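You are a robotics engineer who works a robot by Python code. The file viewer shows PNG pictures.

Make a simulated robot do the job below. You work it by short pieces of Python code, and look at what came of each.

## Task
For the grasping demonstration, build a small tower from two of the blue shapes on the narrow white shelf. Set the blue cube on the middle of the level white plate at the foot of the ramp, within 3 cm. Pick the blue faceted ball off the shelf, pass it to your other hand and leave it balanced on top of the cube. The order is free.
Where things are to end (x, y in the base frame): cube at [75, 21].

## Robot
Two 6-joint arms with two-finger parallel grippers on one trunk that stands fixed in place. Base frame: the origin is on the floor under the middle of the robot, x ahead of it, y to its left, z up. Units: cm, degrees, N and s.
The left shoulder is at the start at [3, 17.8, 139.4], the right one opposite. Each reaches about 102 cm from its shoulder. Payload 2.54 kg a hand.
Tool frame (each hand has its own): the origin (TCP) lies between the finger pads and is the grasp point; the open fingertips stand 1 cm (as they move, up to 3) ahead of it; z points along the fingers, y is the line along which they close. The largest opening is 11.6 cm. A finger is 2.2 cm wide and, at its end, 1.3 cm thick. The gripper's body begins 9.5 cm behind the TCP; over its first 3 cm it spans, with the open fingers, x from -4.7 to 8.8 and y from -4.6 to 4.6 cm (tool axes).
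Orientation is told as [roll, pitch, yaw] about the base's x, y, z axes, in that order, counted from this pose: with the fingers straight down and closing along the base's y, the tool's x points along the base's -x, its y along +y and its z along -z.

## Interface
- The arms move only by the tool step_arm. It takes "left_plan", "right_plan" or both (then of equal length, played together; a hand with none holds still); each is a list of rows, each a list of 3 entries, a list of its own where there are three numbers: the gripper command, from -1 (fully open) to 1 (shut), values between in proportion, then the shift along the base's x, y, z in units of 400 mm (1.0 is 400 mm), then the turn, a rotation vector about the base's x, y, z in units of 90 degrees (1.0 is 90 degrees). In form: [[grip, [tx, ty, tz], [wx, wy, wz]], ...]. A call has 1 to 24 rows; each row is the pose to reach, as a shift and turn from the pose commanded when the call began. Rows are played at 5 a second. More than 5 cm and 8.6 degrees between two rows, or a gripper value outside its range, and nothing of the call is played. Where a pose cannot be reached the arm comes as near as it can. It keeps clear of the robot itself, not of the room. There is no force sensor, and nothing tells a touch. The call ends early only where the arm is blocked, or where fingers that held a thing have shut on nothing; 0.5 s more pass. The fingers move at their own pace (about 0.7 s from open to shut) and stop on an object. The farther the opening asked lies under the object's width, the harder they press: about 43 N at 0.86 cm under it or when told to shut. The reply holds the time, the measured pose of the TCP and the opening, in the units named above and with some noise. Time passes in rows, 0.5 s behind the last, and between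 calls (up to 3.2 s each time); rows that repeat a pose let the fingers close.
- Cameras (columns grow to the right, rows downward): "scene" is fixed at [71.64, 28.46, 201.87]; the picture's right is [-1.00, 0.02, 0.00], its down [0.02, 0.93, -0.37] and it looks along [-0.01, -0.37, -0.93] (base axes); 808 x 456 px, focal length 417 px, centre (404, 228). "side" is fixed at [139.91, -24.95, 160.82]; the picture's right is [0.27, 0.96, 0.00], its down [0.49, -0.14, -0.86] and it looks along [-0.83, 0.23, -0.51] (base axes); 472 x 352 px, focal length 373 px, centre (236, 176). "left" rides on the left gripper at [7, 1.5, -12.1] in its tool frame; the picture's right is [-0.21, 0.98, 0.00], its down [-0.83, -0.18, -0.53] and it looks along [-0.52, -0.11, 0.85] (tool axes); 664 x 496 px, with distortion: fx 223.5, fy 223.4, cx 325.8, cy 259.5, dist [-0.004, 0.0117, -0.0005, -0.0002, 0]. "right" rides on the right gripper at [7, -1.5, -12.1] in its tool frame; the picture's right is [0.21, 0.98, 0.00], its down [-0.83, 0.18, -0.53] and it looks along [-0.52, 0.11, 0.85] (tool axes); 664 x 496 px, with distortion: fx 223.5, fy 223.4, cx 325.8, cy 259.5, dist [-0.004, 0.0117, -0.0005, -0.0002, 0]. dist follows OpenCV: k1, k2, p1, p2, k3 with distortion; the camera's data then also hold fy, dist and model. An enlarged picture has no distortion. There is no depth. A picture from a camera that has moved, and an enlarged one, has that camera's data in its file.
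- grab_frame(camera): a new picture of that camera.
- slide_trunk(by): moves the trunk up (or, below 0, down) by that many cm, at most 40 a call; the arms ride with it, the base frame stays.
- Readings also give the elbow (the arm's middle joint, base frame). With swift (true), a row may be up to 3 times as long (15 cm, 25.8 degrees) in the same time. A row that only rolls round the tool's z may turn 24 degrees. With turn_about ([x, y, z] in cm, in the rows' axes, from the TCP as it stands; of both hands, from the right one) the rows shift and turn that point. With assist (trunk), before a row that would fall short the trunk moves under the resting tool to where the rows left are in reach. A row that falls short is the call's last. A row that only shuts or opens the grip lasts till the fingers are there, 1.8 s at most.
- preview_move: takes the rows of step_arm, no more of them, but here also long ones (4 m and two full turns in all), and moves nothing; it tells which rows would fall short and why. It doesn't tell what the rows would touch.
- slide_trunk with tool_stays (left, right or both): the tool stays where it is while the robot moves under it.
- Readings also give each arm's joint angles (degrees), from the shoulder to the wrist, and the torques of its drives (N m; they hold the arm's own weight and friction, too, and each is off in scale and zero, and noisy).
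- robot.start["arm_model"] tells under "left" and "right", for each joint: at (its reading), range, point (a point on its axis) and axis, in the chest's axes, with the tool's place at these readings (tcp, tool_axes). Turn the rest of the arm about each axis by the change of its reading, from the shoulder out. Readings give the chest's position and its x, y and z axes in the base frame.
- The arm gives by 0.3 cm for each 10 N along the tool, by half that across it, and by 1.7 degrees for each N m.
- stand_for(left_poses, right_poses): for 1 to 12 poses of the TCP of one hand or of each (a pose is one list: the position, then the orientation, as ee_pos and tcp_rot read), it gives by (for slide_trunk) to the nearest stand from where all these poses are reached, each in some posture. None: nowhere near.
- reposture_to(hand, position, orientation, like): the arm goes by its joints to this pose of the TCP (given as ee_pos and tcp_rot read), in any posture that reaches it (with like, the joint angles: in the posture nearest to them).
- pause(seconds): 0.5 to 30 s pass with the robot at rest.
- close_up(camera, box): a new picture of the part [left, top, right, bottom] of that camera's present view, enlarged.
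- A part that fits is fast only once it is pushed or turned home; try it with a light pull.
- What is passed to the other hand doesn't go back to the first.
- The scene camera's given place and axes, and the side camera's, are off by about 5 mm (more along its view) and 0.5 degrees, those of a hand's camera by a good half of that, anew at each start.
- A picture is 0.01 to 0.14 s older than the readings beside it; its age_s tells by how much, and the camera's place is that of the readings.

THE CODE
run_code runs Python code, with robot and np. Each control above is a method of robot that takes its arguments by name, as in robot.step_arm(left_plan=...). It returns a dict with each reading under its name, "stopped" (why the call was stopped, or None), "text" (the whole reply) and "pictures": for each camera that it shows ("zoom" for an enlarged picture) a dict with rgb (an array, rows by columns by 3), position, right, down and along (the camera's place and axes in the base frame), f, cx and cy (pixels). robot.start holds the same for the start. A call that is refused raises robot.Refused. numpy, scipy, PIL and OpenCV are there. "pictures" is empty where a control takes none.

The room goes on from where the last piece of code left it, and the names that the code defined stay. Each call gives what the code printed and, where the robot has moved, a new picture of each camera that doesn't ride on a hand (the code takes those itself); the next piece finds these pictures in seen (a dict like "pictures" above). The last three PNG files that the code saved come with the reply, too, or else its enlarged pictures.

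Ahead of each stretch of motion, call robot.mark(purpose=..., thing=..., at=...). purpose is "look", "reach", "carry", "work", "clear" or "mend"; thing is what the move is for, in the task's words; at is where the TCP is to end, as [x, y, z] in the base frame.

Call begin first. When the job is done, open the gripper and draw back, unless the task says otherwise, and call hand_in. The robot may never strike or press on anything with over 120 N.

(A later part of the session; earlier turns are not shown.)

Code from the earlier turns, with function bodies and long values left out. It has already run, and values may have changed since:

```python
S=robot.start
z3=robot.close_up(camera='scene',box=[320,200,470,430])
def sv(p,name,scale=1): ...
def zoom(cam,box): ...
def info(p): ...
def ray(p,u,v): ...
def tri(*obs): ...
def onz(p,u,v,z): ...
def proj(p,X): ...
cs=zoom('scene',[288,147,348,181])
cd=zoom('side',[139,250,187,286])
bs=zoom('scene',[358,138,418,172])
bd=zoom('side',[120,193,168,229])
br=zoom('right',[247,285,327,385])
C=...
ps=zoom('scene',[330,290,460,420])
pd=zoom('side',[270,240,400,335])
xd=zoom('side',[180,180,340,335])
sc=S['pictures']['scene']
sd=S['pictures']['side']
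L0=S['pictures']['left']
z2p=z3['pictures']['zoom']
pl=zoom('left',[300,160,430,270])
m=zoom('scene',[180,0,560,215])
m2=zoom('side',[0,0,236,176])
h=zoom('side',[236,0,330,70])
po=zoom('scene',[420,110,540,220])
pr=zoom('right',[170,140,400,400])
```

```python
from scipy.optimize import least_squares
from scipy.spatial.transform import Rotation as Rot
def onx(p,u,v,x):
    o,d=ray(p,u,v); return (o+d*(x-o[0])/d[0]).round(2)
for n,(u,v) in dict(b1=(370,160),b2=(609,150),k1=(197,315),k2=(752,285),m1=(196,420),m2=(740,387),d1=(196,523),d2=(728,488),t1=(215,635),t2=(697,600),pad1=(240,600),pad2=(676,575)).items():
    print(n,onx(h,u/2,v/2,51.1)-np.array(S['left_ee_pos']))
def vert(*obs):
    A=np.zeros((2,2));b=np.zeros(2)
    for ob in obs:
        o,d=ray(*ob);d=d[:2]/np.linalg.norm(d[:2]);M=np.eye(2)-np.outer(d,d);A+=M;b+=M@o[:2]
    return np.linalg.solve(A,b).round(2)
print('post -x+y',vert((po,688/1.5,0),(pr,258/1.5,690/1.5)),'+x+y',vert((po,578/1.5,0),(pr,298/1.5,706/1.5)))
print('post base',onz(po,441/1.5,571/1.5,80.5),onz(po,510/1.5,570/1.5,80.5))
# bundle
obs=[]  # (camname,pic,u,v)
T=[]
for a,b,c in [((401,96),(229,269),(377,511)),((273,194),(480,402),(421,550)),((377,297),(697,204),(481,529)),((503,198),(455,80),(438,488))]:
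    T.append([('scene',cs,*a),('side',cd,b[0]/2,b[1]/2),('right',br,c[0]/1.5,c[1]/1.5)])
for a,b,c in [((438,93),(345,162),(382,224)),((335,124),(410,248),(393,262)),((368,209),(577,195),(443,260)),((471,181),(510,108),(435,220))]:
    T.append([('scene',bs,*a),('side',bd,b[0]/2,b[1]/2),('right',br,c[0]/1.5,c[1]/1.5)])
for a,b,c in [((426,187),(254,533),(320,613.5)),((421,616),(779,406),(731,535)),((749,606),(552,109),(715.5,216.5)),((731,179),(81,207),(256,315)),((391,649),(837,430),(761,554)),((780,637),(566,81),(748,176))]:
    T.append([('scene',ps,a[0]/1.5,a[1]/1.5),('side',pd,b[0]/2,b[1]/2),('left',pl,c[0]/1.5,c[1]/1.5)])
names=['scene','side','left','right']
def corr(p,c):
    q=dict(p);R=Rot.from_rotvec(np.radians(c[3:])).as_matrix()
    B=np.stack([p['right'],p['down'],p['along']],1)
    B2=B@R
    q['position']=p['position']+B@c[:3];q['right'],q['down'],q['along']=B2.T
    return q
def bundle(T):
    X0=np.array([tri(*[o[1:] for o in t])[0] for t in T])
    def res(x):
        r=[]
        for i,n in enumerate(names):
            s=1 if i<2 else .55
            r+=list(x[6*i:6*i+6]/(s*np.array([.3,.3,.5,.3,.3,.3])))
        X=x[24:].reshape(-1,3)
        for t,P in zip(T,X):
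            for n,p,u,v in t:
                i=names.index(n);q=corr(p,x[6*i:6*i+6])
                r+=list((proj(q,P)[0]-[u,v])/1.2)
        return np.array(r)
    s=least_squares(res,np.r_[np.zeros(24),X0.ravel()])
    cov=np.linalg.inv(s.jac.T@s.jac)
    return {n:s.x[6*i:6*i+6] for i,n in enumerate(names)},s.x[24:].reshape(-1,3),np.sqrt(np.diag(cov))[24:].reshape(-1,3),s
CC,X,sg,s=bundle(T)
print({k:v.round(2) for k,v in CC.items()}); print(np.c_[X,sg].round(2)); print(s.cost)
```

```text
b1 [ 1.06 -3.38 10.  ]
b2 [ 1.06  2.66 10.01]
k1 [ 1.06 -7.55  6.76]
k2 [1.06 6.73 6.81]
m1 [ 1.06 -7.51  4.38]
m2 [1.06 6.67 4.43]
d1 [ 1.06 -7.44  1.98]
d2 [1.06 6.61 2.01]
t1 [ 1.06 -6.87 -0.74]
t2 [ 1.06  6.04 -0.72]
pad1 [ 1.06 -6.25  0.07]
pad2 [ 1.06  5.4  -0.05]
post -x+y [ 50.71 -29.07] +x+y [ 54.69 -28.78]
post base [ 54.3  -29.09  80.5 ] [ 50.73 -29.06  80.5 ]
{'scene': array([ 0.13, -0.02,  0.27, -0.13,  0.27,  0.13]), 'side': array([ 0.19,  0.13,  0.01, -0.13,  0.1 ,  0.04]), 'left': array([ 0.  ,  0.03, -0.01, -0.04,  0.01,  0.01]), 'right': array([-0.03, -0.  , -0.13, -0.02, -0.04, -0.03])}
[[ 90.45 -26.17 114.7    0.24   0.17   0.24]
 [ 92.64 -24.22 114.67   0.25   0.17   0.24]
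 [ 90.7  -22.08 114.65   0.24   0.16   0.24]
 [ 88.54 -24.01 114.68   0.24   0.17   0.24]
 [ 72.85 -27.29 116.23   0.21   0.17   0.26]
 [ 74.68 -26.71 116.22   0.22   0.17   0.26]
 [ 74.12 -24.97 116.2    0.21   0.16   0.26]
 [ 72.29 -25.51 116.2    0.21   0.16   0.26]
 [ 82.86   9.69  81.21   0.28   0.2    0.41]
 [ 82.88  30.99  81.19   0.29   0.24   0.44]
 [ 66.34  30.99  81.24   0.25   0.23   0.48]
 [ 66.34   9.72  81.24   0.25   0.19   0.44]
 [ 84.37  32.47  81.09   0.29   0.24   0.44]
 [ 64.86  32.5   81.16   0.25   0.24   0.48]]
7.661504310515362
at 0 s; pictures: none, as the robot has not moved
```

```python
RB=np.diag([-1.,1,-1])
def Rm(rpy): return Rot.from_euler('xyz',rpy,degrees=True).as_matrix()@RB
def rpy_of(R): return Rot.from_matrix(R@RB).as_euler('xyz',degrees=True)
def pose_for(c,rpy,off): return list(np.round(np.array(c)-Rm(rpy)@np.array(off),2))+list(rpy)
cube=np.array([90.58,-24.12,113.2]); ball=np.array([73.48,-26.12,113.95])
def F(p): return [float(v) for v in p]
for p in (35,40,45,50):
    g=F(pose_for(cube,[0,-p,-48.3],[.36,0,2.26])); q=F(pose_for([75,21,82.7],[0,-p,0],[.36,0,2.26]))
    print(p,g,robot.stand_for(right_poses=[g])['text'],'|',robot.stand_for(right_poses=[q])['text'],'|',robot.stand_for(right_poses=[g,q])['text'])
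g=F(pose_for(cube,[0,-45,-48.3],[.36,0,2.26])); q=F(pose_for([75,21,82.7],[0,-45,0],[.36,0,2.26]))
bg=F(pose_for(ball,[0,-35,-73],[0,0,2])); H=[64,8,122]
hr=F(pose_for(H,[0,50,-90],[0,0,2])); hl=F(pose_for(H,[-50,0,0],[0,0,2])); lp=F(pose_for([75,21,86.4],[0,0,0],[0,0,2]))
print(bg,hr,hl,lp)
print(robot.stand_for(left_poses=[lp])['text'])
print(robot.stand_for(right_poses=[g,q,bg,hr],left_poses=[hl,lp]))
w=zoom('scene',[510,100,808,340]); sv(w,'a.png',1.5)
```

```text
35 [89.91, -23.37, 115.26, 0.0, -35.0, -48.3] by: None | by: -20.0 | by: None
40 [89.8, -23.24, 115.16, 0.0, -40.0, -48.3] by: None | by: -20.0 | by: None
45 [89.69, -23.12, 115.05, 0.0, -45.0, -48.3] by: None | by: -30.0 | by: None
50 [89.58, -23.0, 114.93, 0.0, -50.0, -48.3] by: None | by: -30.0 | by: None
[73.14, -25.02, 115.59, 0.0, -35.0, -73.0] [64.0, 6.47, 123.29, 0.0, 50.0, -90.0] [64.0, 9.53, 123.29, -50.0, 0.0, 0.0] [75.0, 21.0, 88.4, 0.0, 0.0, 0.0]
by: -20.0
{'stopped': None, 'text': 'by: None', 'by': None, 'pictures': {}}
at 0 s; pictures: scene, side, a.png
```

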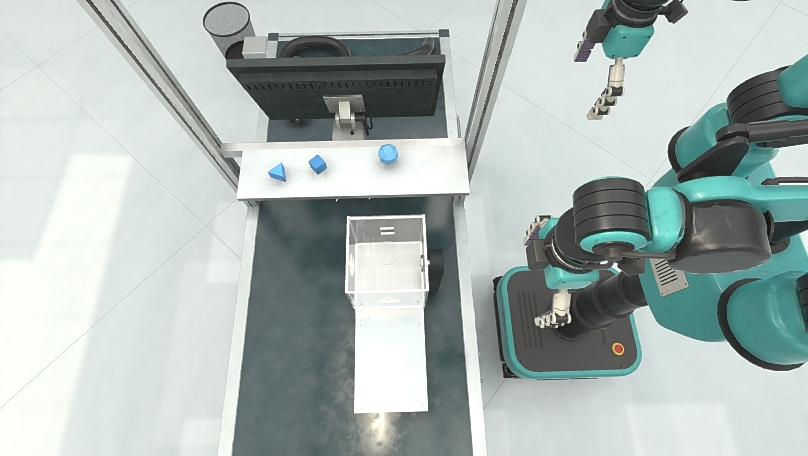

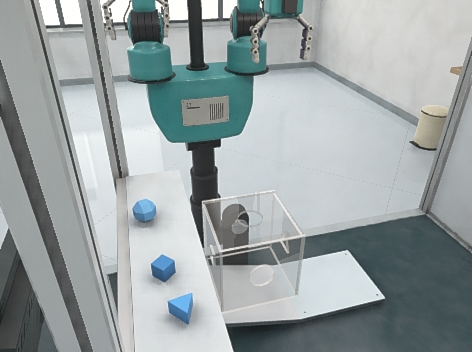

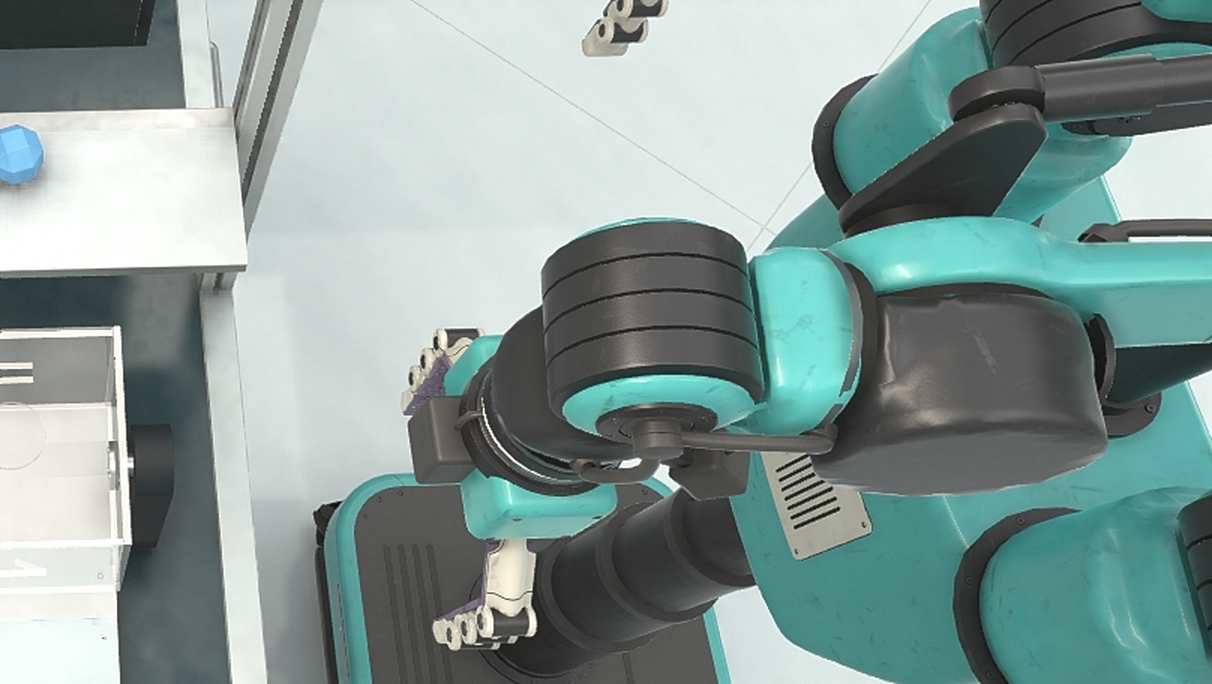

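```python
def wrist(pose): return np.array(pose[:3])-24.5*Rm(pose[3:])[:,2]
SH={'left':np.array([3,17.7]),'right':np.array([3,-17.9])}
for x in (74,76,77,78,79,80,81):
    print(x,robot.stand_for(right_poses=[[x,-17.9,110,0,0,0]])['text'])
for yaw in (-48.3,-40,-30,41.7):
  for p in (40,45,50,55,60,65,70):
    g=F(pose_for(cube,[0,-p,yaw],[.2,0,2.2]));wv=wrist(g)
    print(yaw,p,wv.round(1),round(np.linalg.norm(wv[:2]-SH['right']),1),robot.stand_for(right_poses=[g])['text'])
```

```text
74 by: 0.0
76 by: 0.0
77 by: None
78 by: None
79 by: None
80 by: None
81 by: None
-48.3 40 [ 79.3 -11.4 133.8] 76.5 by: None
-48.3 45 [ 78.1 -10.1 132.2] 75.5 by: None
-48.3 50 [ 77.1  -8.9 130.5] 74.6 by: None
-48.3 55 [ 76.1  -7.9 128.7] 73.8 by: -10.0
-48.3 60 [ 75.3  -6.9 126.7] 73.1 by: -10.0
-48.3 65 [ 74.5  -6.1 124.7] 72.5 by: -10.0
-48.3 70 [ 73.9  -5.4 122.5] 72.0 by: -10.0
-40 40 [ 77.5 -13.2 133.8] 74.7 by: None
-40 45 [ 76.2 -12.1 132.2] 73.5 by: 0.0
-40 50 [ 75.  -11.1 130.5] 72.3 by: 0.0
-40 55 [ 73.9 -10.1 128.7] 71.3 by: -10.0
-40 60 [ 72.9  -9.3 126.7] 70.5 by: -10.0
-40 65 [ 72.1  -8.6 124.7] 69.7 by: -10.0
-40 70 [ 71.4  -8.  122.5] 69.1 by: -10.0
-30 40 [ 75.9 -15.6 133.8] 72.9 by: 0.0
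-30 45 [ 74.4 -14.7 132.2] 71.4 by: 0.0
-30 50 [ 73.  -14.  130.5] 70.1 by: 0.0
-30 55 [ 71.7 -13.2 128.7] 68.9 by: -10.0
-30 60 [ 70.6 -12.6 126.7] 67.9 by: -10.0
-30 65 [ 69.7 -12.1 124.7] 67.0 by: -10.0
-30 70 [ 68.9 -11.6 122.5] 66.2 by: -10.0
41.7 40 [ 77.9 -35.4 133.8] 76.9 by: None
41.7 45 [ 76.6 -36.6 132.2] 75.9 by: None
41.7 50 [ 75.4 -37.6 130.5] 75.1 by: None
41.7 55 [ 74.3 -38.6 128.7] 74.3 by: None
41.7 60 [ 73.4 -39.4 126.7] 73.6 by: -10.0
41.7 65 [ 72.6 -40.2 124.7] 73.0 by: -10.0
41.7 70 [ 71.9 -40.8 122.5] 72.6 by: -10.0
at 0 s; pictures: scene, side
```

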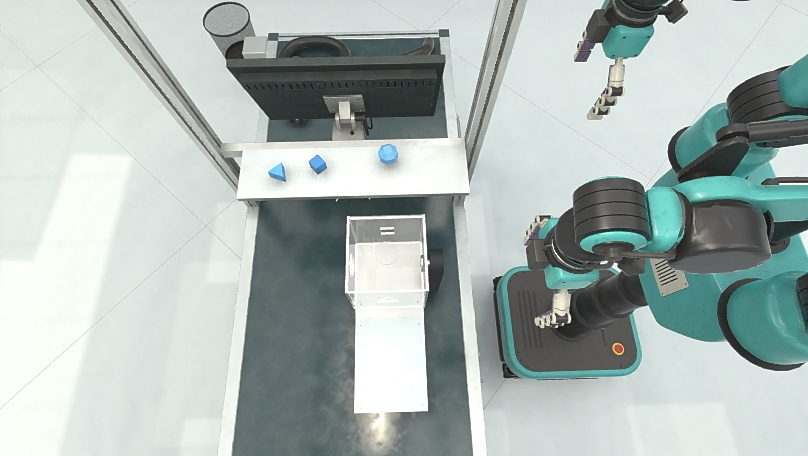

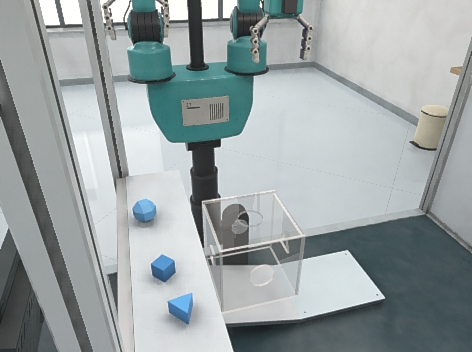

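```python
from scipy.interpolate import CubicSpline, PchipInterpolator
last=S
cmd={h:(np.array(S[h+'_ee_pos']),Rm(S[h+'_tcp_rot'])) for h in('left','right')}
grip={'left':-1.,'right':-1.}
def gw(w): return float(np.clip(1-2*w/11.6,-1,1))
def row(h,pose,g):
    p0,R0_=cmd[h]
    return [float(g),F((np.array(pose[:3])-p0)/40),F(Rot.from_matrix(Rm(pose[3:6])@R0_.T).as_rotvec(degrees=True)/90)]
def up(p,d): q=list(p);q[2]+=d;return q
for dz in (18,20,22):
  for yaw,p in ((-48.3,50),(-45,50),(-42,50),(-48.3,53)):
    g=F(pose_for(cube,[0,-p,yaw],[.3,0,2.25]))
    print(dz,yaw,p,robot.preview_move(right_plan=[row('right',up(g,dz),0)])['text'])
```

```text
18 -48.3 50 every row is in reach
18 -45 50 every row is in reach
18 -42 50 every row is in reach
18 -48.3 53 every row is in reach
20 -48.3 50 every row is in reach
20 -45 50 every row is in reach
20 -42 50 every row is in reach
20 -48.3 53 every row is in reach
22 -48.3 50 every row is in reach
22 -45 50 every row is in reach
22 -42 50 every row is in reach
22 -48.3 53 every row is in reach
at 0 s; pictures: scene, side
```

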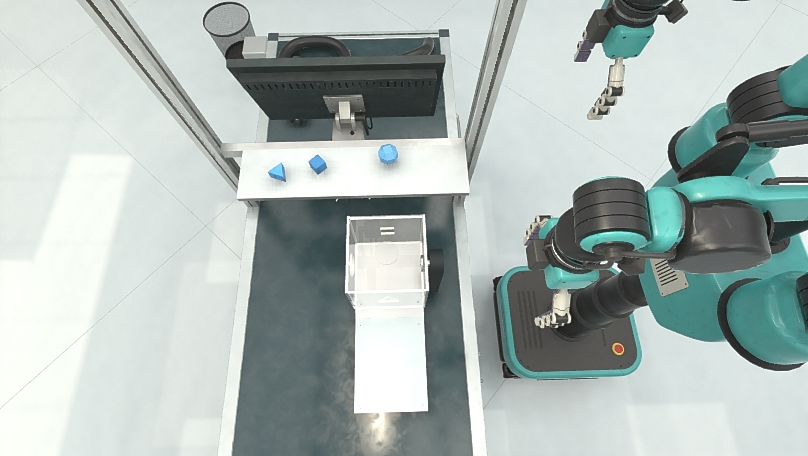

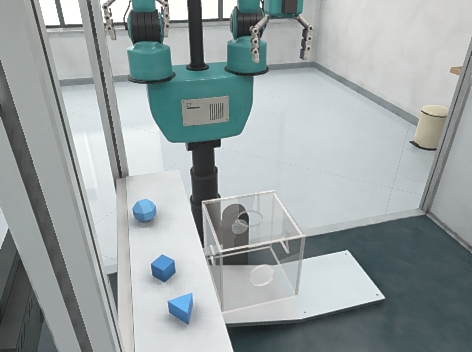

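```python
for dz in (20,):
  for yaw,p in ((-48.3,47),(-48.3,45),(-48.3,42),(-48.3,38)):
    g=F(pose_for(cube,[0,-p,yaw],[.3,0,2.25]))
    print(dz,yaw,p,robot.preview_move(right_plan=[row('right',up(g,dz),0)])['text'])
  for yaw in (0,15):
    q=F(pose_for([75,21,82.7],[0,-50,yaw],[.3,0,2.25]))
    print('place',yaw,robot.preview_move(left_plan=[row('left',[55,42,140,-30,0,0],0)]*2,right_plan=[row('right',[60,-15,140,0,-30,0],0),row('right',up(q,dz),0)])['text'])
  print('lp',robot.preview_move(left_plan=[row('left',up(lp,dz),0)])['text'])
# left post and wall
print(onz(sd,1062/2.5,530/2.5,80), onz(L0,829/1.5,163/1.5,80), onz(L0,785/1.5,345/1.5,80))
print('monitor',vert((sc,445,55),(L0,170/1.5,370/1.5)), tri((sc,434,116),(L0,170/1.5,370/1.5)))
print('stand',tri((z2p,487,125),(xd,360/2,108/2)))
```

```text
20 -48.3 47 every row is in reach
20 -48.3 45 every row is in reach
20 -48.3 42 every row is in reach
20 -48.3 38 right hand would fall short: row 1 (row 1: the arm is stretched; short by 0.5 cm and 1.0 degrees; the last pose is in reach with the trunk moved by 5.0 cm; with assist the robot looks for a place from which the rows are in reach)
place 0 every row is in reach
place 15 every row is in reach
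lp every row is in reach
[52.39 70.8  80.  ] [53.98 71.12 80.  ] [89.18 72.75 80.  ]
monitor [ 59.57 -49.49] (array([ 60.3 , -52.36,  94.06]), [0.04, 0.04])
stand (array([ 62.34,  -2.56, 103.71]), [1.03, 1.03])
at 0 s; pictures: scene, side
```

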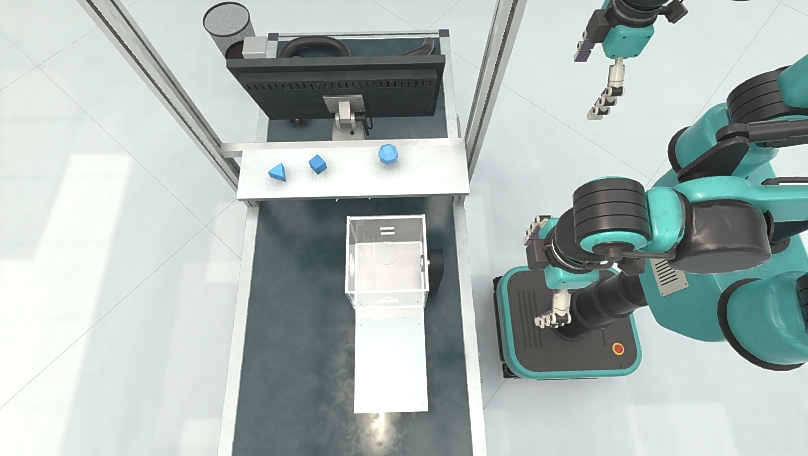

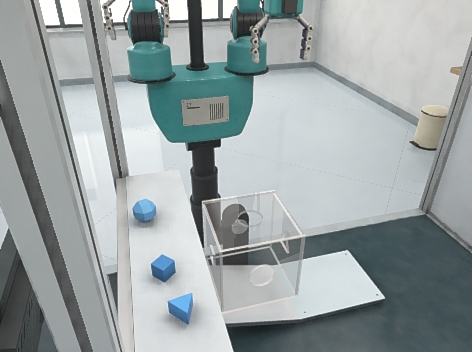

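```python
def cur(h): return F(cmd[h][0])+F(rpy_of(cmd[h][1]))
def dense(wps,N=400):
    P=np.array([w[:3] for w in wps],float); Rs=[Rm(w[3:6]) for w in wps]
    V=np.array([Rot.from_matrix(R@Rs[0].T).as_rotvec(degrees=True) for R in Rs])
    d=np.maximum(np.linalg.norm(np.diff(P,axis=0),axis=1)/5,np.linalg.norm(np.diff(V,axis=0),axis=1)/8.6)
    t=np.r_[0,np.cumsum(np.maximum(d,1e-3))]
    f=PchipInterpolator(t,np.c_[P,V]); Y=f(np.linspace(0,t[-1],N))
    Rr=Rot.from_rotvec(Y[:,3:],degrees=True)
    ds=np.maximum(np.linalg.norm(np.diff(Y[:,:3],axis=0),axis=1)/5,np.degrees((Rr[1:]*Rr[:-1].inv()).magnitude())/8.6)
    return Y,np.r_[0,np.cumsum(ds+1e-9)],Rs[0]
def path(wps,n,a=3,b=4):
    Y,s,R0_=dense(wps)
    k=np.arange(n)+.5
    v=np.minimum(1,np.minimum(k/max(a,1e-6),(n-k)/max(b,1e-6))); u=np.cumsum(v)/v.sum()*s[-1]
    out=[]
    for x in u:
        y=np.array([np.interp(x,s,Y[:,j]) for j in range(6)])
        out.append(F(y[:3])+F(rpy_of(Rot.from_rotvec(y[3:],degrees=True).as_matrix()@R0_)))
    print('max row load %.2f'%(v.max()/v.sum()*s[-1]))
    return out
def boxpts(x,y,z,n=4):
    return np.array([[a,b,c] for a in np.linspace(*x,n) for b in np.linspace(*y,n) for c in np.linspace(*z,n)])
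def handpts(w):
    tip=1+np.sqrt(5.2**2-(w/2-1.7)**2)-3.2
    P=[boxpts((-4.7,9.3),(-4.8,4.8),(-15,-9.5),6),boxpts((-4.5,4.5),(-5.5,5.5),(-28,-15),5)]
    for sgn in(1,-1):
        P+=[boxpts((-1.1,1.1),(sgn*w/2,sgn*(w/2+1.4)),(tip-2.2,tip),3),boxpts((-1.2,1.2),(sgn*w/2,sgn*(w/2+2.1)),(tip-8.3,tip-2.2),4)]
    return np.vstack(P)
def armsph(h,pose,shz):
    wv=wrist(pose); s0=np.r_[SH[h],shz]; d=wv[:2]-s0[:2]; r=np.linalg.norm(d); u=np.r_[d/r,0]
    e2=wv-10*u; D=np.hypot(r-10,wv[2]-shz)
    al=np.arctan2(wv[2]-shz,r-10)+np.arccos(np.clip((35.37**2+D*D-32.64**2)/(2*35.37*D),-1,1))
    el=s0+35.37*(np.cos(al)*u+np.array([0,0,np.sin(al)]))
    return np.vstack([np.linspace(s0,el,8),np.linspace(el,e2,10),np.linspace(e2,wv,4)]),D,90-np.degrees(al)
OB={'post':((50.5,54.8),(-33,-28.8),(0,200)),'shelf':((54.2,110),(-32,-15.9),(109.5,111.7)),'box':((64.8,84.4),(-12.7,6.7),(89,109)),
    'stand':((58.5,65),(-7,1),(80,104.5)),'table':((50.5,115),(-100,72),(0,81.2)),'lwall':((50,115),(70.5,75),(0,200)),
    'prism':((97.8,102.2),(-24.2,-19.5),(111.7,114.6)),'ball':((71,76),(-28.6,-23.6),(111.7,116.3)),'mon':((58,115),(-60,-42),(90,130))}
def bd_(P,B):
    lo=np.array([b[0] for b in B]);hi=np.array([b[1] for b in B])
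    return np.linalg.norm(np.maximum(0,np.maximum(lo-P,P-hi)),axis=1).min()
def world(pose,w): return np.array(pose[:3])+handpts(w)@Rm(pose[3:6]).T
def check(h,poses,w,shz,other=None,wo=11.6):
    m={}; Ds=[];J=[]
    from scipy.spatial.distance import cdist
    for i,p in enumerate(poses):
        P=world(p,w); A,D,j2=armsph(h,p,shz); Ds.append(D);J.append(j2)
        c={}
        for n,B in OB.items(): c[n]=bd_(P,B); c[n+'_arm']=bd_(A,B)-6
        if other is not None:
            o=other[min(i,len(other)-1)];Q=world(o,wo);A2=armsph('left' if h=='right' else 'right',o,shz)[0]
            c['other']=min(cdist(P,Q).min(),cdist(P,A2).min()-6,cdist(A,Q).min()-6,cdist(A,A2).min()-12)
        for n,v in c.items():
            if v<m.get(n,(99,))[0]: m[n]=(round(float(v),1),i)
    print(h,{k:v for k,v in m.items() if v[0]<12 or k=='other'},'D',round(max(Ds),1),'j2',round(max(J),1))
def plan(h,poses,g=None):
    g0=grip[h]
    if g is None: gs=[g0]*len(poses)
    elif np.isscalar(g): gs=[g]*len(poses)
    else: gs=list(g)
    return [row(h,p,x) for p,x in zip(poses,gs)]
def show(r):
    for k in ('stopped','clock','left_ee_pos','left_tcp_rot','left_gripper_width','left_joint angles','left_joint torques','right_ee_pos','right_tcp_rot','right_gripper_width','right_joint angles','right_joint torques','chest position'): print(k,r.get(k))
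def go(L=None,R=None,gl=None,gr=None,preview=False):
    global last
    kw={}
    if L: kw['left_plan']=plan('left',L,gl)
    if R: kw['right_plan']=plan('right',R,gr)
    t=robot.preview_move(**kw)['text']; print('preview:',t)
    if preview or 'every row is in reach' not in t: return None
    r=robot.step_arm(**kw); last=r
    for h,P in(('left',L),('right',R)):
        if P: cmd[h]=(np.array(P[-1][:3]),Rm(P[-1][3:6])); grip[h]=kw[h+'_plan'][-1][0]
    show(r); return r
CP=48
g=F(pose_for(cube,[0,-CP,-48.3],[.3,0,2.25])); pre=F(pose_for(cube,[0,-CP,-48.3],[.3,0,8.5]))
Lw=[52,42,122,-25,0,0]
R1=path([up(cur('right'),-20),[55,-15.5,123,0,-15,-14],pre],17); L1=path([up(cur('left'),-20),Lw],17)
print(pre); check('right',R1,11.6,119.4,L1); check('left',L1,11.6,119.4); check('right',[g],6,119.4);check('right',[g],2.9,119.4)
```

```text
max row load 0.76
max row load 0.45
[86.51, -19.55, 119.11, 0.0, -48.0, -48.3]
right {'post': (4.8, 4), 'post_arm': (8.0, 3), 'shelf': (5.9, 16), 'box': (9.6, 16), 'prism': (7.7, 16), 'ball': (2.6, 13), 'other': (19.6, 2)} D 64.4 j2 57.6
left {'lwall': (11.7, 16)} D 55.8 j2 30.4
right {'post_arm': (10.2, 0), 'shelf': (0.5, 0), 'box': (5.4, 0), 'prism': (3.0, 0), 'ball': (6.2, 0)} D 66.1 j2 66.4
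right {'post_arm': (10.2, 0), 'shelf': (0.4, 0), 'box': (5.4, 0), 'prism': (4.1, 0), 'ball': (6.2, 0)} D 66.1 j2 66.4
at 0 s; pictures: none, as the robot has not moved
```

```python
robot.mark(purpose='reach',thing='blue cube',at=g[:3])
r=robot.slide_trunk(by=-20); show(r); last=r
for hh in('left','right'): cmd[hh]=(np.array(r[hh+'_ee_pos']),Rm(r[hh+'_tcp_rot']))
R1=path([cur('right'),[53,-13.5,124,0,-13,-12],[74,-14,123.5,0,-35,-35],pre],17); L1=path([cur('left'),Lw],17)
check('right',R1,9,119.4,L1); check('left',L1,11.6,119.4)
gr=[gw(x) for x in np.interp(range(17),[0,8],[11,5.6])]
r=go(L1,R1,None,gr)
if r:
    rp=robot.grab_frame(camera='right')['pictures']['right']; sv(rp,'a.png',1.5)
```

```text
stopped None
clock 2.9
left_ee_pos [49.93, 12.08, 118.36]
left_tcp_rot [0.0, 0.1, 0.0]
left_gripper_width 11.59
left_joint angles [-6.9, 10.2, 0.0, 109.7, 0.0, 90.0, 6.9]
left_joint torques [-1.08, -16.65, 0.37, -11.25, -0.08, 0.07, -0.1]
right_ee_pos [37.32, -21.33, 123.2]
right_tcp_rot [-0.1, 0.1, -0.1]
right_gripper_width 11.59
right_joint angles [6.1, -12.8, 0.0, 100.3, 0.0, 89.9, -6.1]
right_joint torques [-0.79, -9.67, 0.05, -9.41, -0.07, 0.08, -0.17]
chest position [0.22, -0.09, 119.1]
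max row load 0.79
max row load 0.45
right {'post': (7.5, 2), 'post_arm': (8.9, 1), 'shelf': (5.1, 16), 'box': (9.6, 16), 'prism': (6.9, 16), 'ball': (4.4, 13), 'other': (19.4, 3)} D 64.4 j2 57.6
left {'lwall': (11.7, 16)} D 55.8 j2 30.4
preview: every row is in reach
stopped None
clock 7.5
left_ee_pos [51.98, 42.03, 122.08]
left_tcp_rot [-25.3, 0.1, -0.1]
left_gripper_width 11.59
left_joint angles [35.5, 29.3, 0.0, 99.9, 20.9, 104.2, -33.0]
left_joint torques [0.28, -23.51, 0.2, -11.29, 0.46, 0.52, -0.11]
right_ee_pos [86.3, -19.56, 119.24]
right_tcp_rot [-0.3, -48.0, -48.1]
right_gripper_width 5.56
right_joint angles [-9.3, 55.9, 0.0, 95.7, -43.3, 66.5, 67.0]
right_joint torques [-1.29, -36.84, 0.46, -10.69, -1.58, -0.42, -0.17]
chest position [0.34, 0.17, 119.17]
at 8 s; pictures: scene, side, a.png
```

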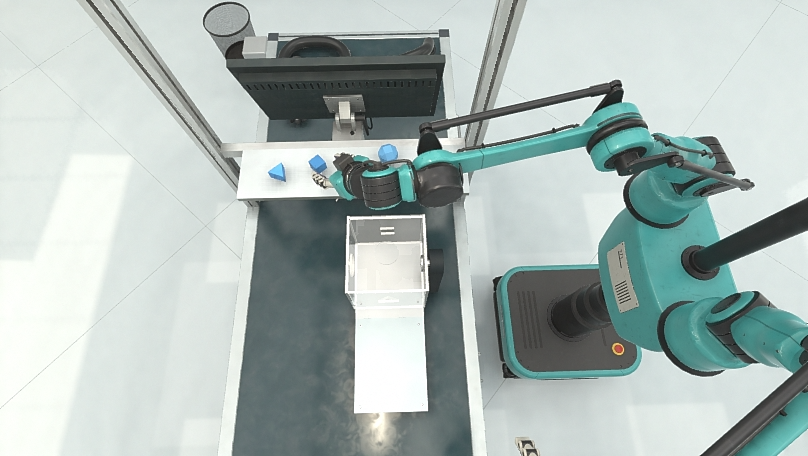

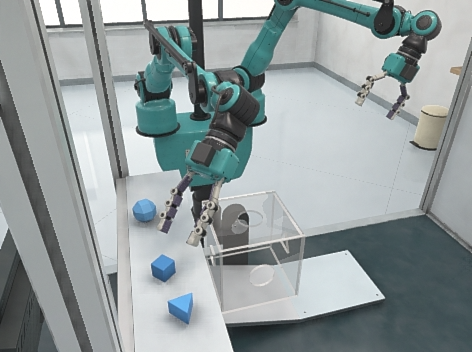

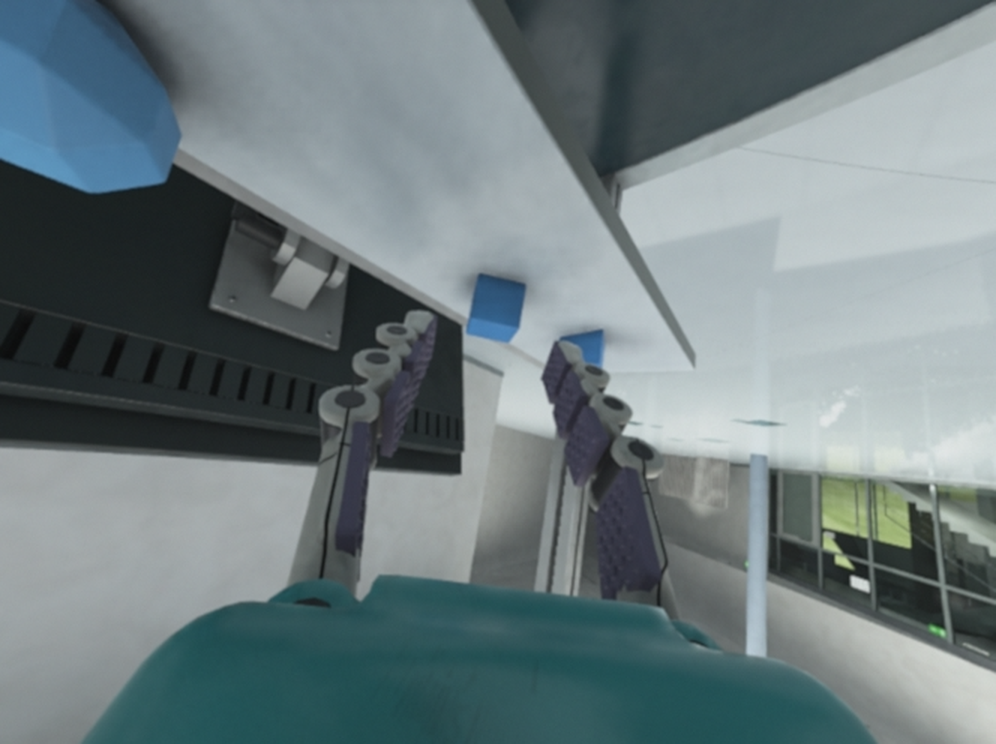

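```python
rc=zoom('right',[270,160,400,258]); sv(rc,'a.png',1.5)
sh=zoom('side',[135,165,255,290]); sv(sh,'b.png',2.5)
lpic=robot.grab_frame(camera='left')['pictures']['left']
uv=proj(lpic,X[8:14]); print(uv.round())
lo=uv.min(0)-15;hi=uv.max(0)+15
pl2=zoom('left',[int(lo[0]),int(lo[1]),int(hi[0]),int(hi[1])]); sv(pl2,'c.png',1.5)
print((proj(rc,X[:4])*1.5).round(),(proj(rc,X[:4]-[0,0,2.9])*1.5).round()); print((proj(pl2,X[8:14])*1.5).round())
```

```text
[[311. 261.]
 [374. 266.]
 [367. 212.]
 [297. 215.]
 [380. 270.]
 [372. 206.]]
[[299. 475.]
 [519. 518.]
 [565. 442.]
 [318. 393.]] [[337. 269.]
 [551. 315.]
 [601. 212.]
 [361. 160.]]
[[284. 556.]
 [783. 594.]
 [729. 169.]
 [173. 190.]
 [828. 629.]
 [771. 121.]]
at 8 s; pictures: a.png, b.png, c.png
```

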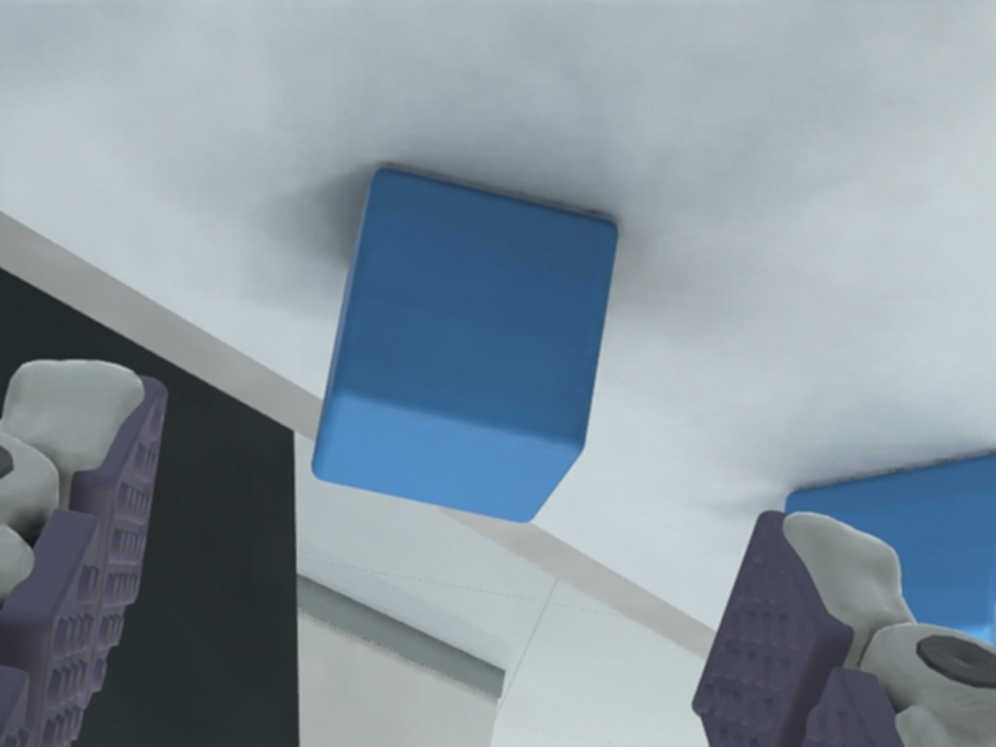

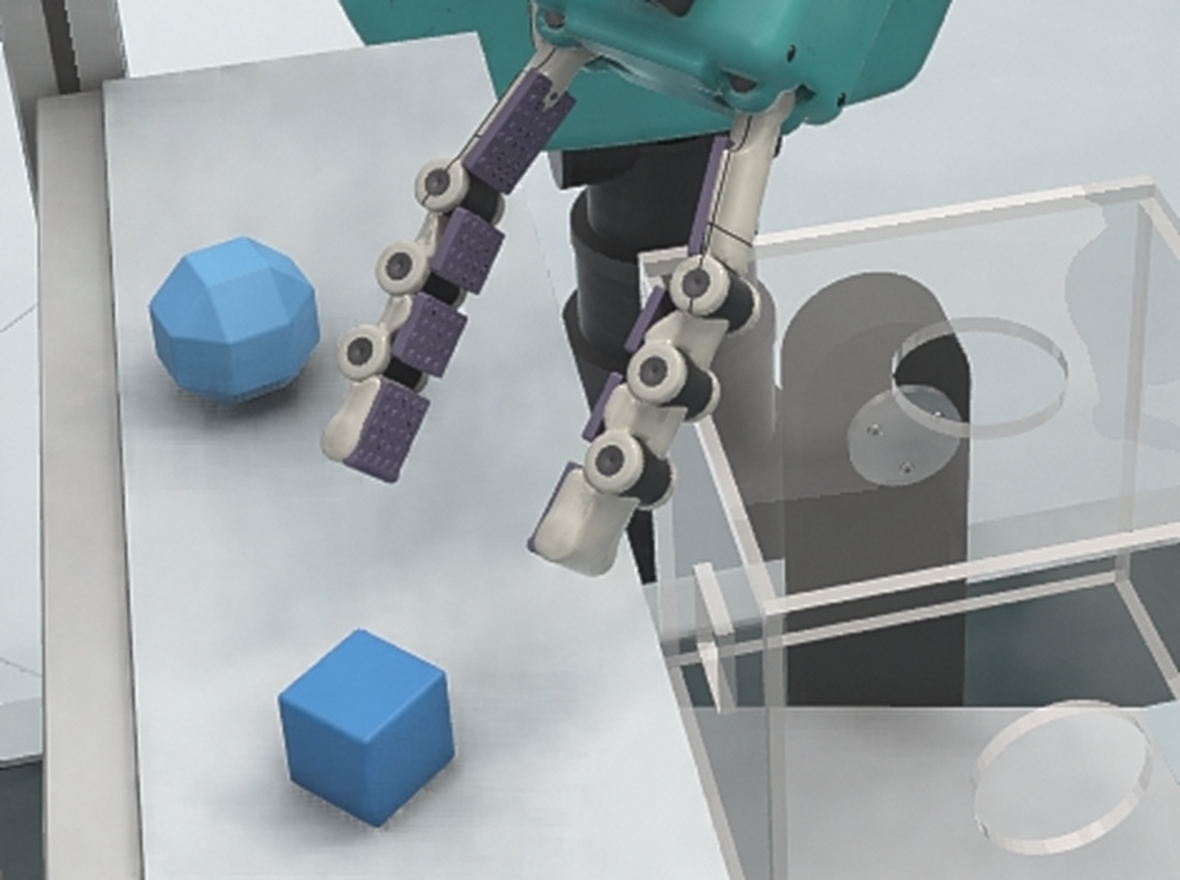

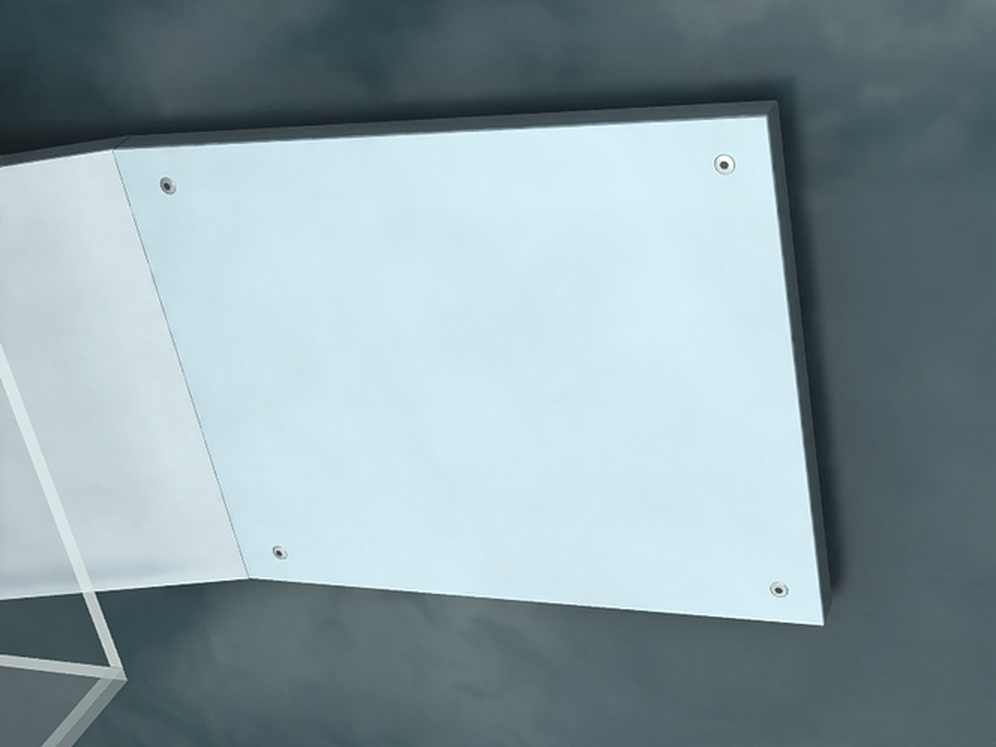

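```python
for i,c in enumerate([(309,478),(530,525),(582,449),(331,397)]): T[i].append(('right',rc,c[0]/1.5,c[1]/1.5))
for i,c in enumerate([(279.5,552.5),(778.5,590),(724,165),(168,186),(824,625),(767,116)]): T[8+i].append(('left',pl2,c[0]/1.5,c[1]/1.5))
T.append([('scene',cs,405,376),('side',cd,724/2,438/2),('right',rc,620/1.5,222/1.5)])
T.append([('scene',cs,529,280),('right',rc,376/1.5,165/1.5),('right',br,451/1.5,425/1.5)])
T.append([('side',sh,395/2.5,484/2.5),('right',rc,166/1.5,378/1.5)])
T.append([('side',sh,526/2.5,546/2.5),('right',rc,692/1.5,710/1.5)])
CC,X,sg,s=bundle(T)
print({k:v.round(2) for k,v in CC.items()}); print(np.c_[X,sg].round(2)); print(s.cost)
def tool(h,P,r=None):
    r=r or last
    return ((np.array(P)-r[h+'_ee_pos'])@Rm(r[h+'_tcp_rot'])).round(2)
print(tool('right',X[-2:]))
def ontool(h,p,u,v,ax,val):
    o,d=ray(p,u,v); R=Rm(last[h+'_tcp_rot']); o=(o-last[h+'_ee_pos'])@R; d=d@R
    return (o+d*(val-o[ax])/d[ax]).round(2)
for c in [(439,182),(698,283),(398,266),(655,371),(358,351),(611,462),(345,462),(526,546)]:
    print(ontool('right',corr(sh,CC['side']),c[0]/2.5,c[1]/2.5,0,-1.1))
```

```text
{'scene': array([ 0.14, -0.02,  0.28, -0.1 ,  0.28,  0.07]), 'side': array([ 0.27,  0.01,  0.11, -0.12,  0.03, -0.02]), 'left': array([-0.01,  0.13, -0.03, -0.04,  0.02, -0.12]), 'right': array([-0.17, -0.02,  0.06, -0.14,  0.02, -0.18])}
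[[ 9.0410e+01 -2.6130e+01  1.1482e+02  9.0000e-02  1.3000e-01  1.2000e-01]
 [ 9.2600e+01 -2.4170e+01  1.1482e+02  9.0000e-02  1.3000e-01  1.2000e-01]
 [ 9.0660e+01 -2.2040e+01  1.1479e+02  9.0000e-02  1.2000e-01  1.2000e-01]
 [ 8.8500e+01 -2.3970e+01  1.1481e+02  9.0000e-02  1.2000e-01  1.2000e-01]
 [ 7.2840e+01 -2.7270e+01  1.1636e+02  9.0000e-02  1.2000e-01  1.4000e-01]
 [ 7.4670e+01 -2.6690e+01  1.1635e+02  9.0000e-02  1.2000e-01  1.4000e-01]
 [ 7.4110e+01 -2.4940e+01  1.1633e+02  9.0000e-02  1.2000e-01  1.4000e-01]
 [ 7.2280e+01 -2.5490e+01  1.1633e+02  9.0000e-02  1.2000e-01  1.4000e-01]
 [ 8.2780e+01  9.6600e+00  8.1430e+01  1.6000e-01  1.5000e-01  1.2000e-01]
 [ 8.2760e+01  3.0920e+01  8.1400e+01  1.7000e-01  1.6000e-01  1.2000e-01]
 [ 6.6270e+01  3.0910e+01  8.1450e+01  1.6000e-01  1.5000e-01  1.3000e-01]
 [ 6.6300e+01  9.6600e+00  8.1480e+01  1.6000e-01  1.4000e-01  1.2000e-01]
 [ 8.4260e+01  3.2410e+01  8.1290e+01  1.7000e-01  1.6000e-01  1.3000e-01]
 [ 6.4780e+01  3.2420e+01  8.1350e+01  1.7000e-01  1.5000e-01  1.3000e-01]
 [ 9.0690e+01 -2.2030e+01  1.1194e+02  9.0000e-02  1.2000e-01  1.2000e-01]
 [ 8.8520e+01 -2.3970e+01  1.1193e+02  1.0000e-01  1.3000e-01  1.3000e-01]
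 [ 8.5050e+01 -2.2450e+01  1.1630e+02  1.0000e-01  1.3000e-01  1.2000e-01]
 [ 9.0250e+01 -1.9800e+01  1.1801e+02  1.2000e-01  1.3000e-01  1.2000e-01]]
13.353883888133685
[[ 1.3  -2.85  2.96]
 [-0.97  2.8   2.9 ]]
[-1.1  -4.14 -4.59]
[-1.1   4.22 -4.6 ]
[-1.1  -4.15 -2.17]
[-1.1   4.16 -2.21]
[-1.1  -4.12  0.24]
[-1.1   4.1   0.23]
[-1.1  -2.98  2.91]
[-1.1   2.92  2.9 ]
at 8 s; pictures: none, as the robot has not moved
```

```python
np.set_printoptions(suppress=True)
cube=np.array([90.54,-24.08,113.37]); ball=np.array([73.48,-26.10,114.12]); PZ=81.43
OB['shelf']=((54.2,110),(-32,-15.9),(109.5,111.9)); OB['table']=((50.5,115),(-100,72),(0,PZ))
g=F(pose_for(cube+[.1,0,0],[0,-CP,-48.2],[.3,0,2.3]))
robot.mark(purpose='reach',thing='blue cube',at=g[:3])
P=path([cur('right'),g],5,1,3)
r=go(None,P+[g],None,[grip['right']]*5+[gw(1.8)])
rc=zoom('right',[250,170,400,300]); sv(rc,'a.png',1.5)
sh=zoom('side',[130,215,220,295]); sv(sh,'b.png',2)
print(tool('right',cube))
```

```text
max row load 0.41
preview: every row is in reach
stopped None
clock 9.6
left_ee_pos [51.96, 42.07, 122.06]
left_tcp_rot [-25.3, 0.1, -0.1]
left_gripper_width 11.59
left_joint angles [35.6, 29.2, 0.0, 99.9, 20.9, 104.3, -33.1]
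left_joint torques [-0.38, -22.9, 0.1, -11.14, 0.48, 0.45, -0.14]
right_ee_pos [89.49, -23.03, 115.23]
right_tcp_rot [0.1, -48.4, -48.3]
right_gripper_width 2.98
right_joint angles [-6.4, 64.1, 0.0, 95.1, -42.6, 64.2, 65.0]
right_joint torques [-0.7, -37.69, 1.08, -10.42, -1.63, -0.39, -0.18]
chest position [0.36, 0.17, 119.17]
[0.41 0.08 2.34]
at 10 s; pictures: scene, side, a.png, b.png
```

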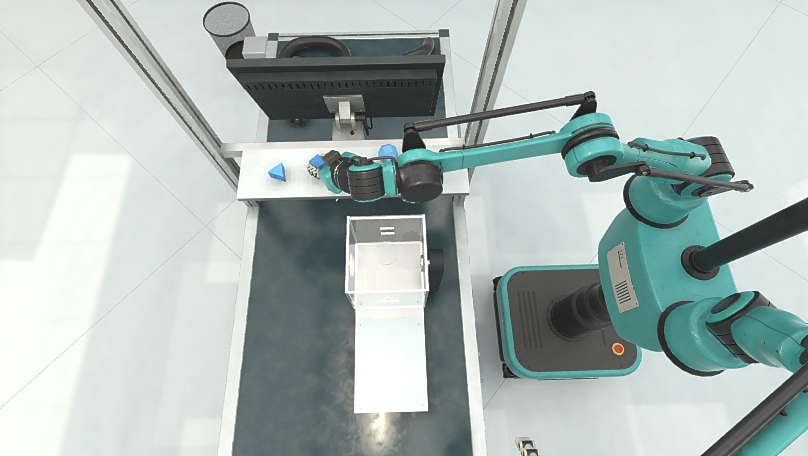

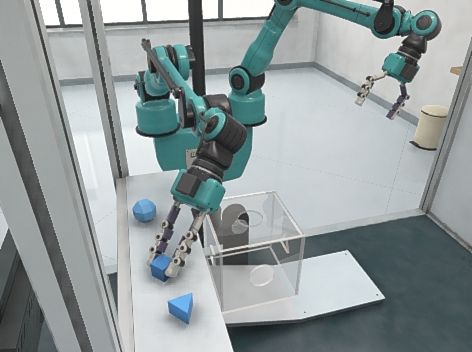

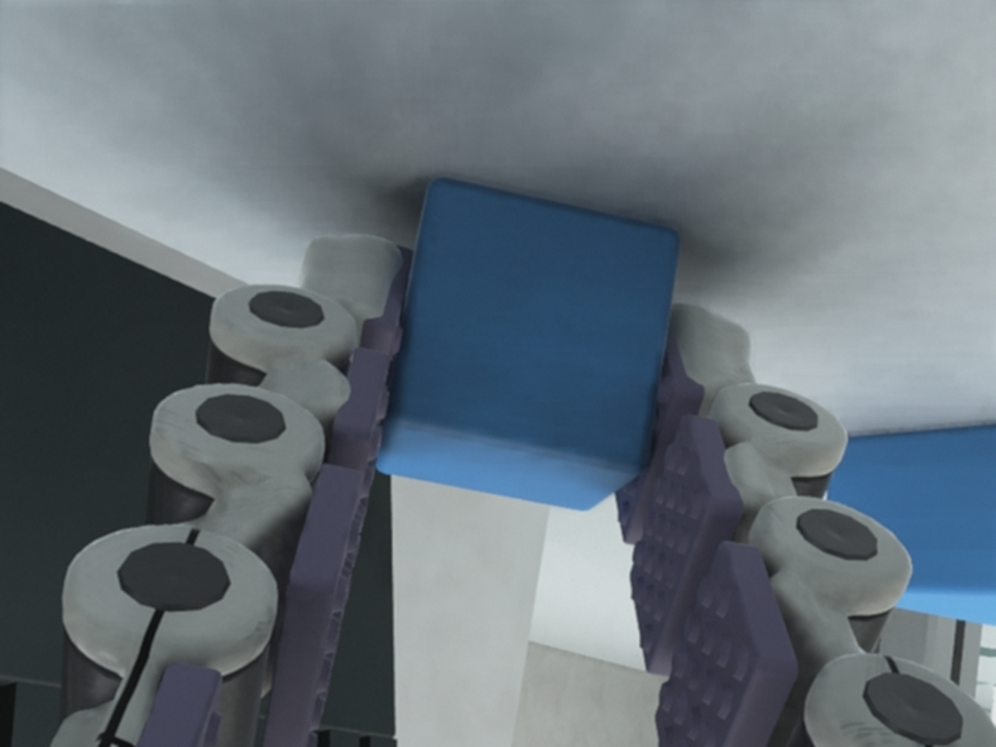

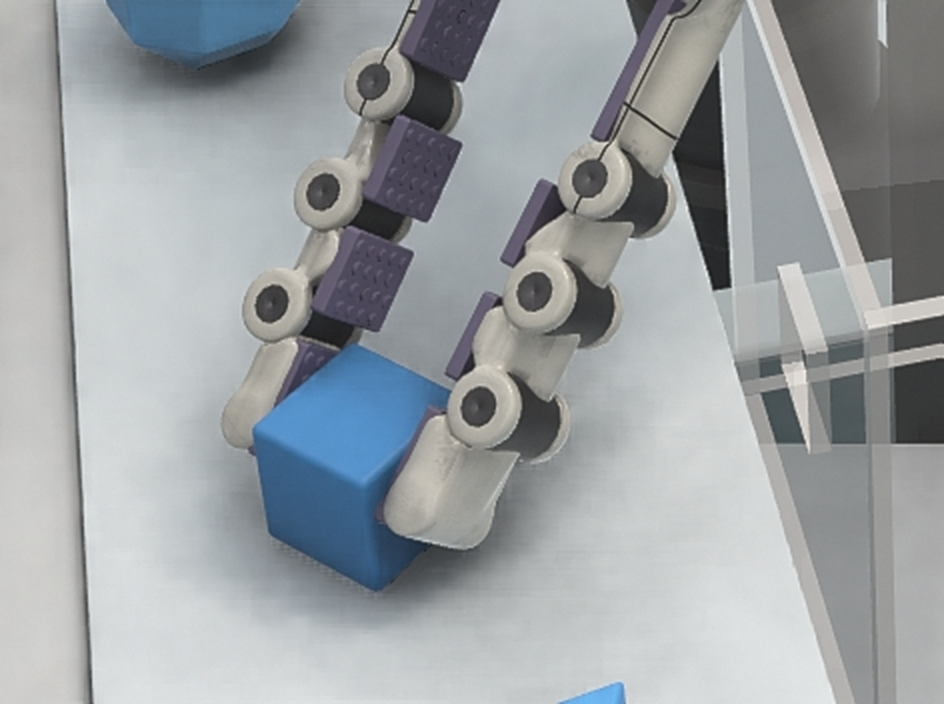

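```python
rc_grasp=rc
coff=[.41,0,2.34]
CT=np.array([74.9,20.8,PZ+1.47])
def cp(c,yaw): return F(pose_for(c,[0,-48.2,yaw],coff))
W=[cur('right'),cp(cube+[-1.2,1.5,4],-48),cp([85,-6,119],-32),cp([79.5,15,115],-10),cp([76.5,21,103],-1),cp(CT+[0,0,7],0),cp(CT+[0,0,1.5],0)]
P=path(W,22,3,5)
check('right',P,3,119.2,[Lw]); print(np.round(P,1)); go(None,P,preview=True)
```

```text
max row load 0.85
right {'post_arm': (10.3, 0), 'shelf': (1.1, 0), 'box': (6.2, 0), 'box_arm': (11.1, 21), 'stand_arm': (11.9, 19), 'table': (2.0, 21), 'prism': (4.2, 0), 'ball': (6.6, 0), 'other': (8.2, 14)} D 66.1 j2 75.8
[[ 89.5 -22.8 115.8  -0.  -48.  -48.2]
 [ 89.  -22.3 117.8  -0.  -48.1 -48.1]
 [ 87.7 -20.  119.7   0.  -48.2 -47.2]
 [ 86.4 -16.  120.3   0.  -48.2 -43.5]
 [ 85.4 -11.9 120.7   0.  -48.2 -39.2]
 [ 84.4  -7.8 120.8   0.  -48.2 -34.7]
 [ 83.3  -3.7 120.8  -0.  -48.2 -30.4]
 [ 82.3   0.4 120.6   0.  -48.2 -26.3]
 [ 81.2   4.5 120.    0.  -48.2 -22.1]
 [ 80.2   8.5 119.2   0.  -48.2 -17.9]
 [ 79.1  12.4 118.1   0.  -48.2 -13.5]
 [ 77.7  16.  116.3  -0.  -48.2  -8.9]
 [ 76.7  18.5 113.1  -0.  -48.2  -5.3]
 [ 75.8  20.2 109.3   0.  -48.2  -2.7]
 [ 75.1  21.  105.2   0.  -48.2  -1.1]
 [ 74.4  21.  101.   -0.  -48.2  -0.5]
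 [ 73.8  20.9  96.8  -0.  -48.2  -0.2]
 [ 73.5  20.8  93.   -0.  -48.2  -0. ]
 [ 73.4  20.8  90.1   0.  -48.2   0. ]
 [ 73.4  20.8  88.    0.  -48.2   0. ]
 [ 73.4  20.8  86.7   0.  -48.2   0. ]
 [ 73.4  20.8  86.3   0.  -48.2   0. ]]
preview: every row is in reach
at 10 s; pictures: scene, side
```

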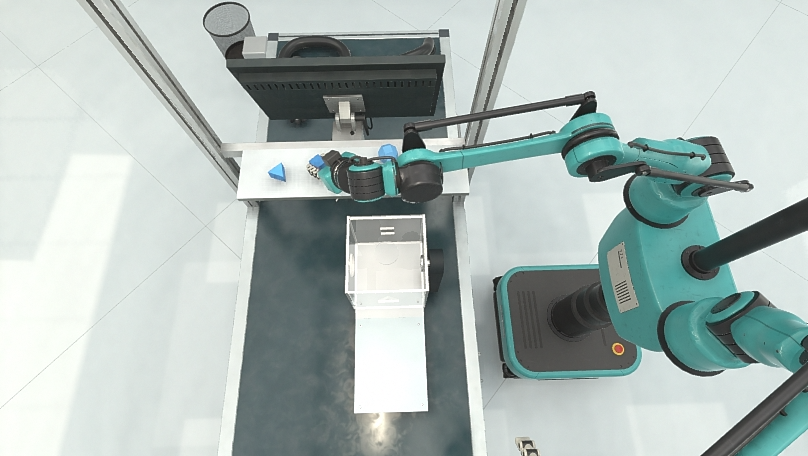

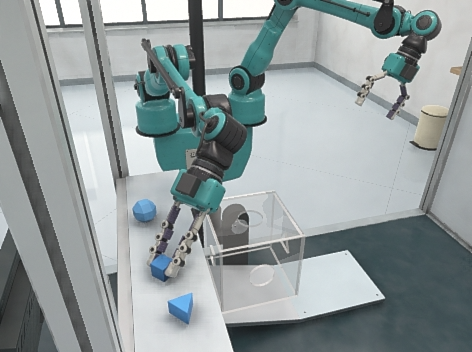

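```python
robot.mark(purpose='carry',thing='blue cube',at=cp(CT,0)[:3])
P=path(W,24,3,5)
r=go(None,P)
rc=zoom('right',[250,170,400,300]); sv(rc,'a.png',1.5)
def zat(cam,Pt,rad,base=None):
    p=robot.grab_frame(camera=cam)['pictures'][cam]
    u,v=proj(corr(p,CC[cam]),Pt)[0]; d=(np.array(Pt)-p['position'])@p['along']; k=p['f']*rad/d
    H_,W_=p['rgb'].shape[:2]
    return zoom(cam,[int(max(0,u-k*W_/H_)),int(max(0,v-k)),int(min(W_,u+k*W_/H_)),int(min(H_,v+k))])
sh=zat('side',CT+[0,0,2],8); sv(sh,'b.png',2)
lh=zat('left',CT+[0,0,2],9); sv(lh,'c.png',1.5)
```

```text
max row load 0.76
preview: every row is in reach
stopped None
clock 14.8
left_ee_pos [51.96, 42.07, 122.06]
left_tcp_rot [-25.3, 0.1, -0.1]
left_gripper_width 11.59
left_joint angles [35.4, 29.1, 0.0, 99.9, 20.9, 104.2, -32.9]
left_joint torques [-0.55, -22.52, 0.19, -11.5, 0.47, 0.53, -0.08]
right_ee_pos [73.35, 20.59, 86.39]
right_tcp_rot [-0.6, -48.3, 0.3]
right_gripper_width 2.98
right_joint angles [-36.5, 74.7, 0.0, 141.7, -34.0, 53.2, 48.1]
right_joint torques [-0.44, -34.77, -0.06, -7.69, -1.13, -0.78, -0.18]
chest position [0.43, 0.24, 119.23]
at 15 s; pictures: scene, side, a.png, b.png, c.png
```

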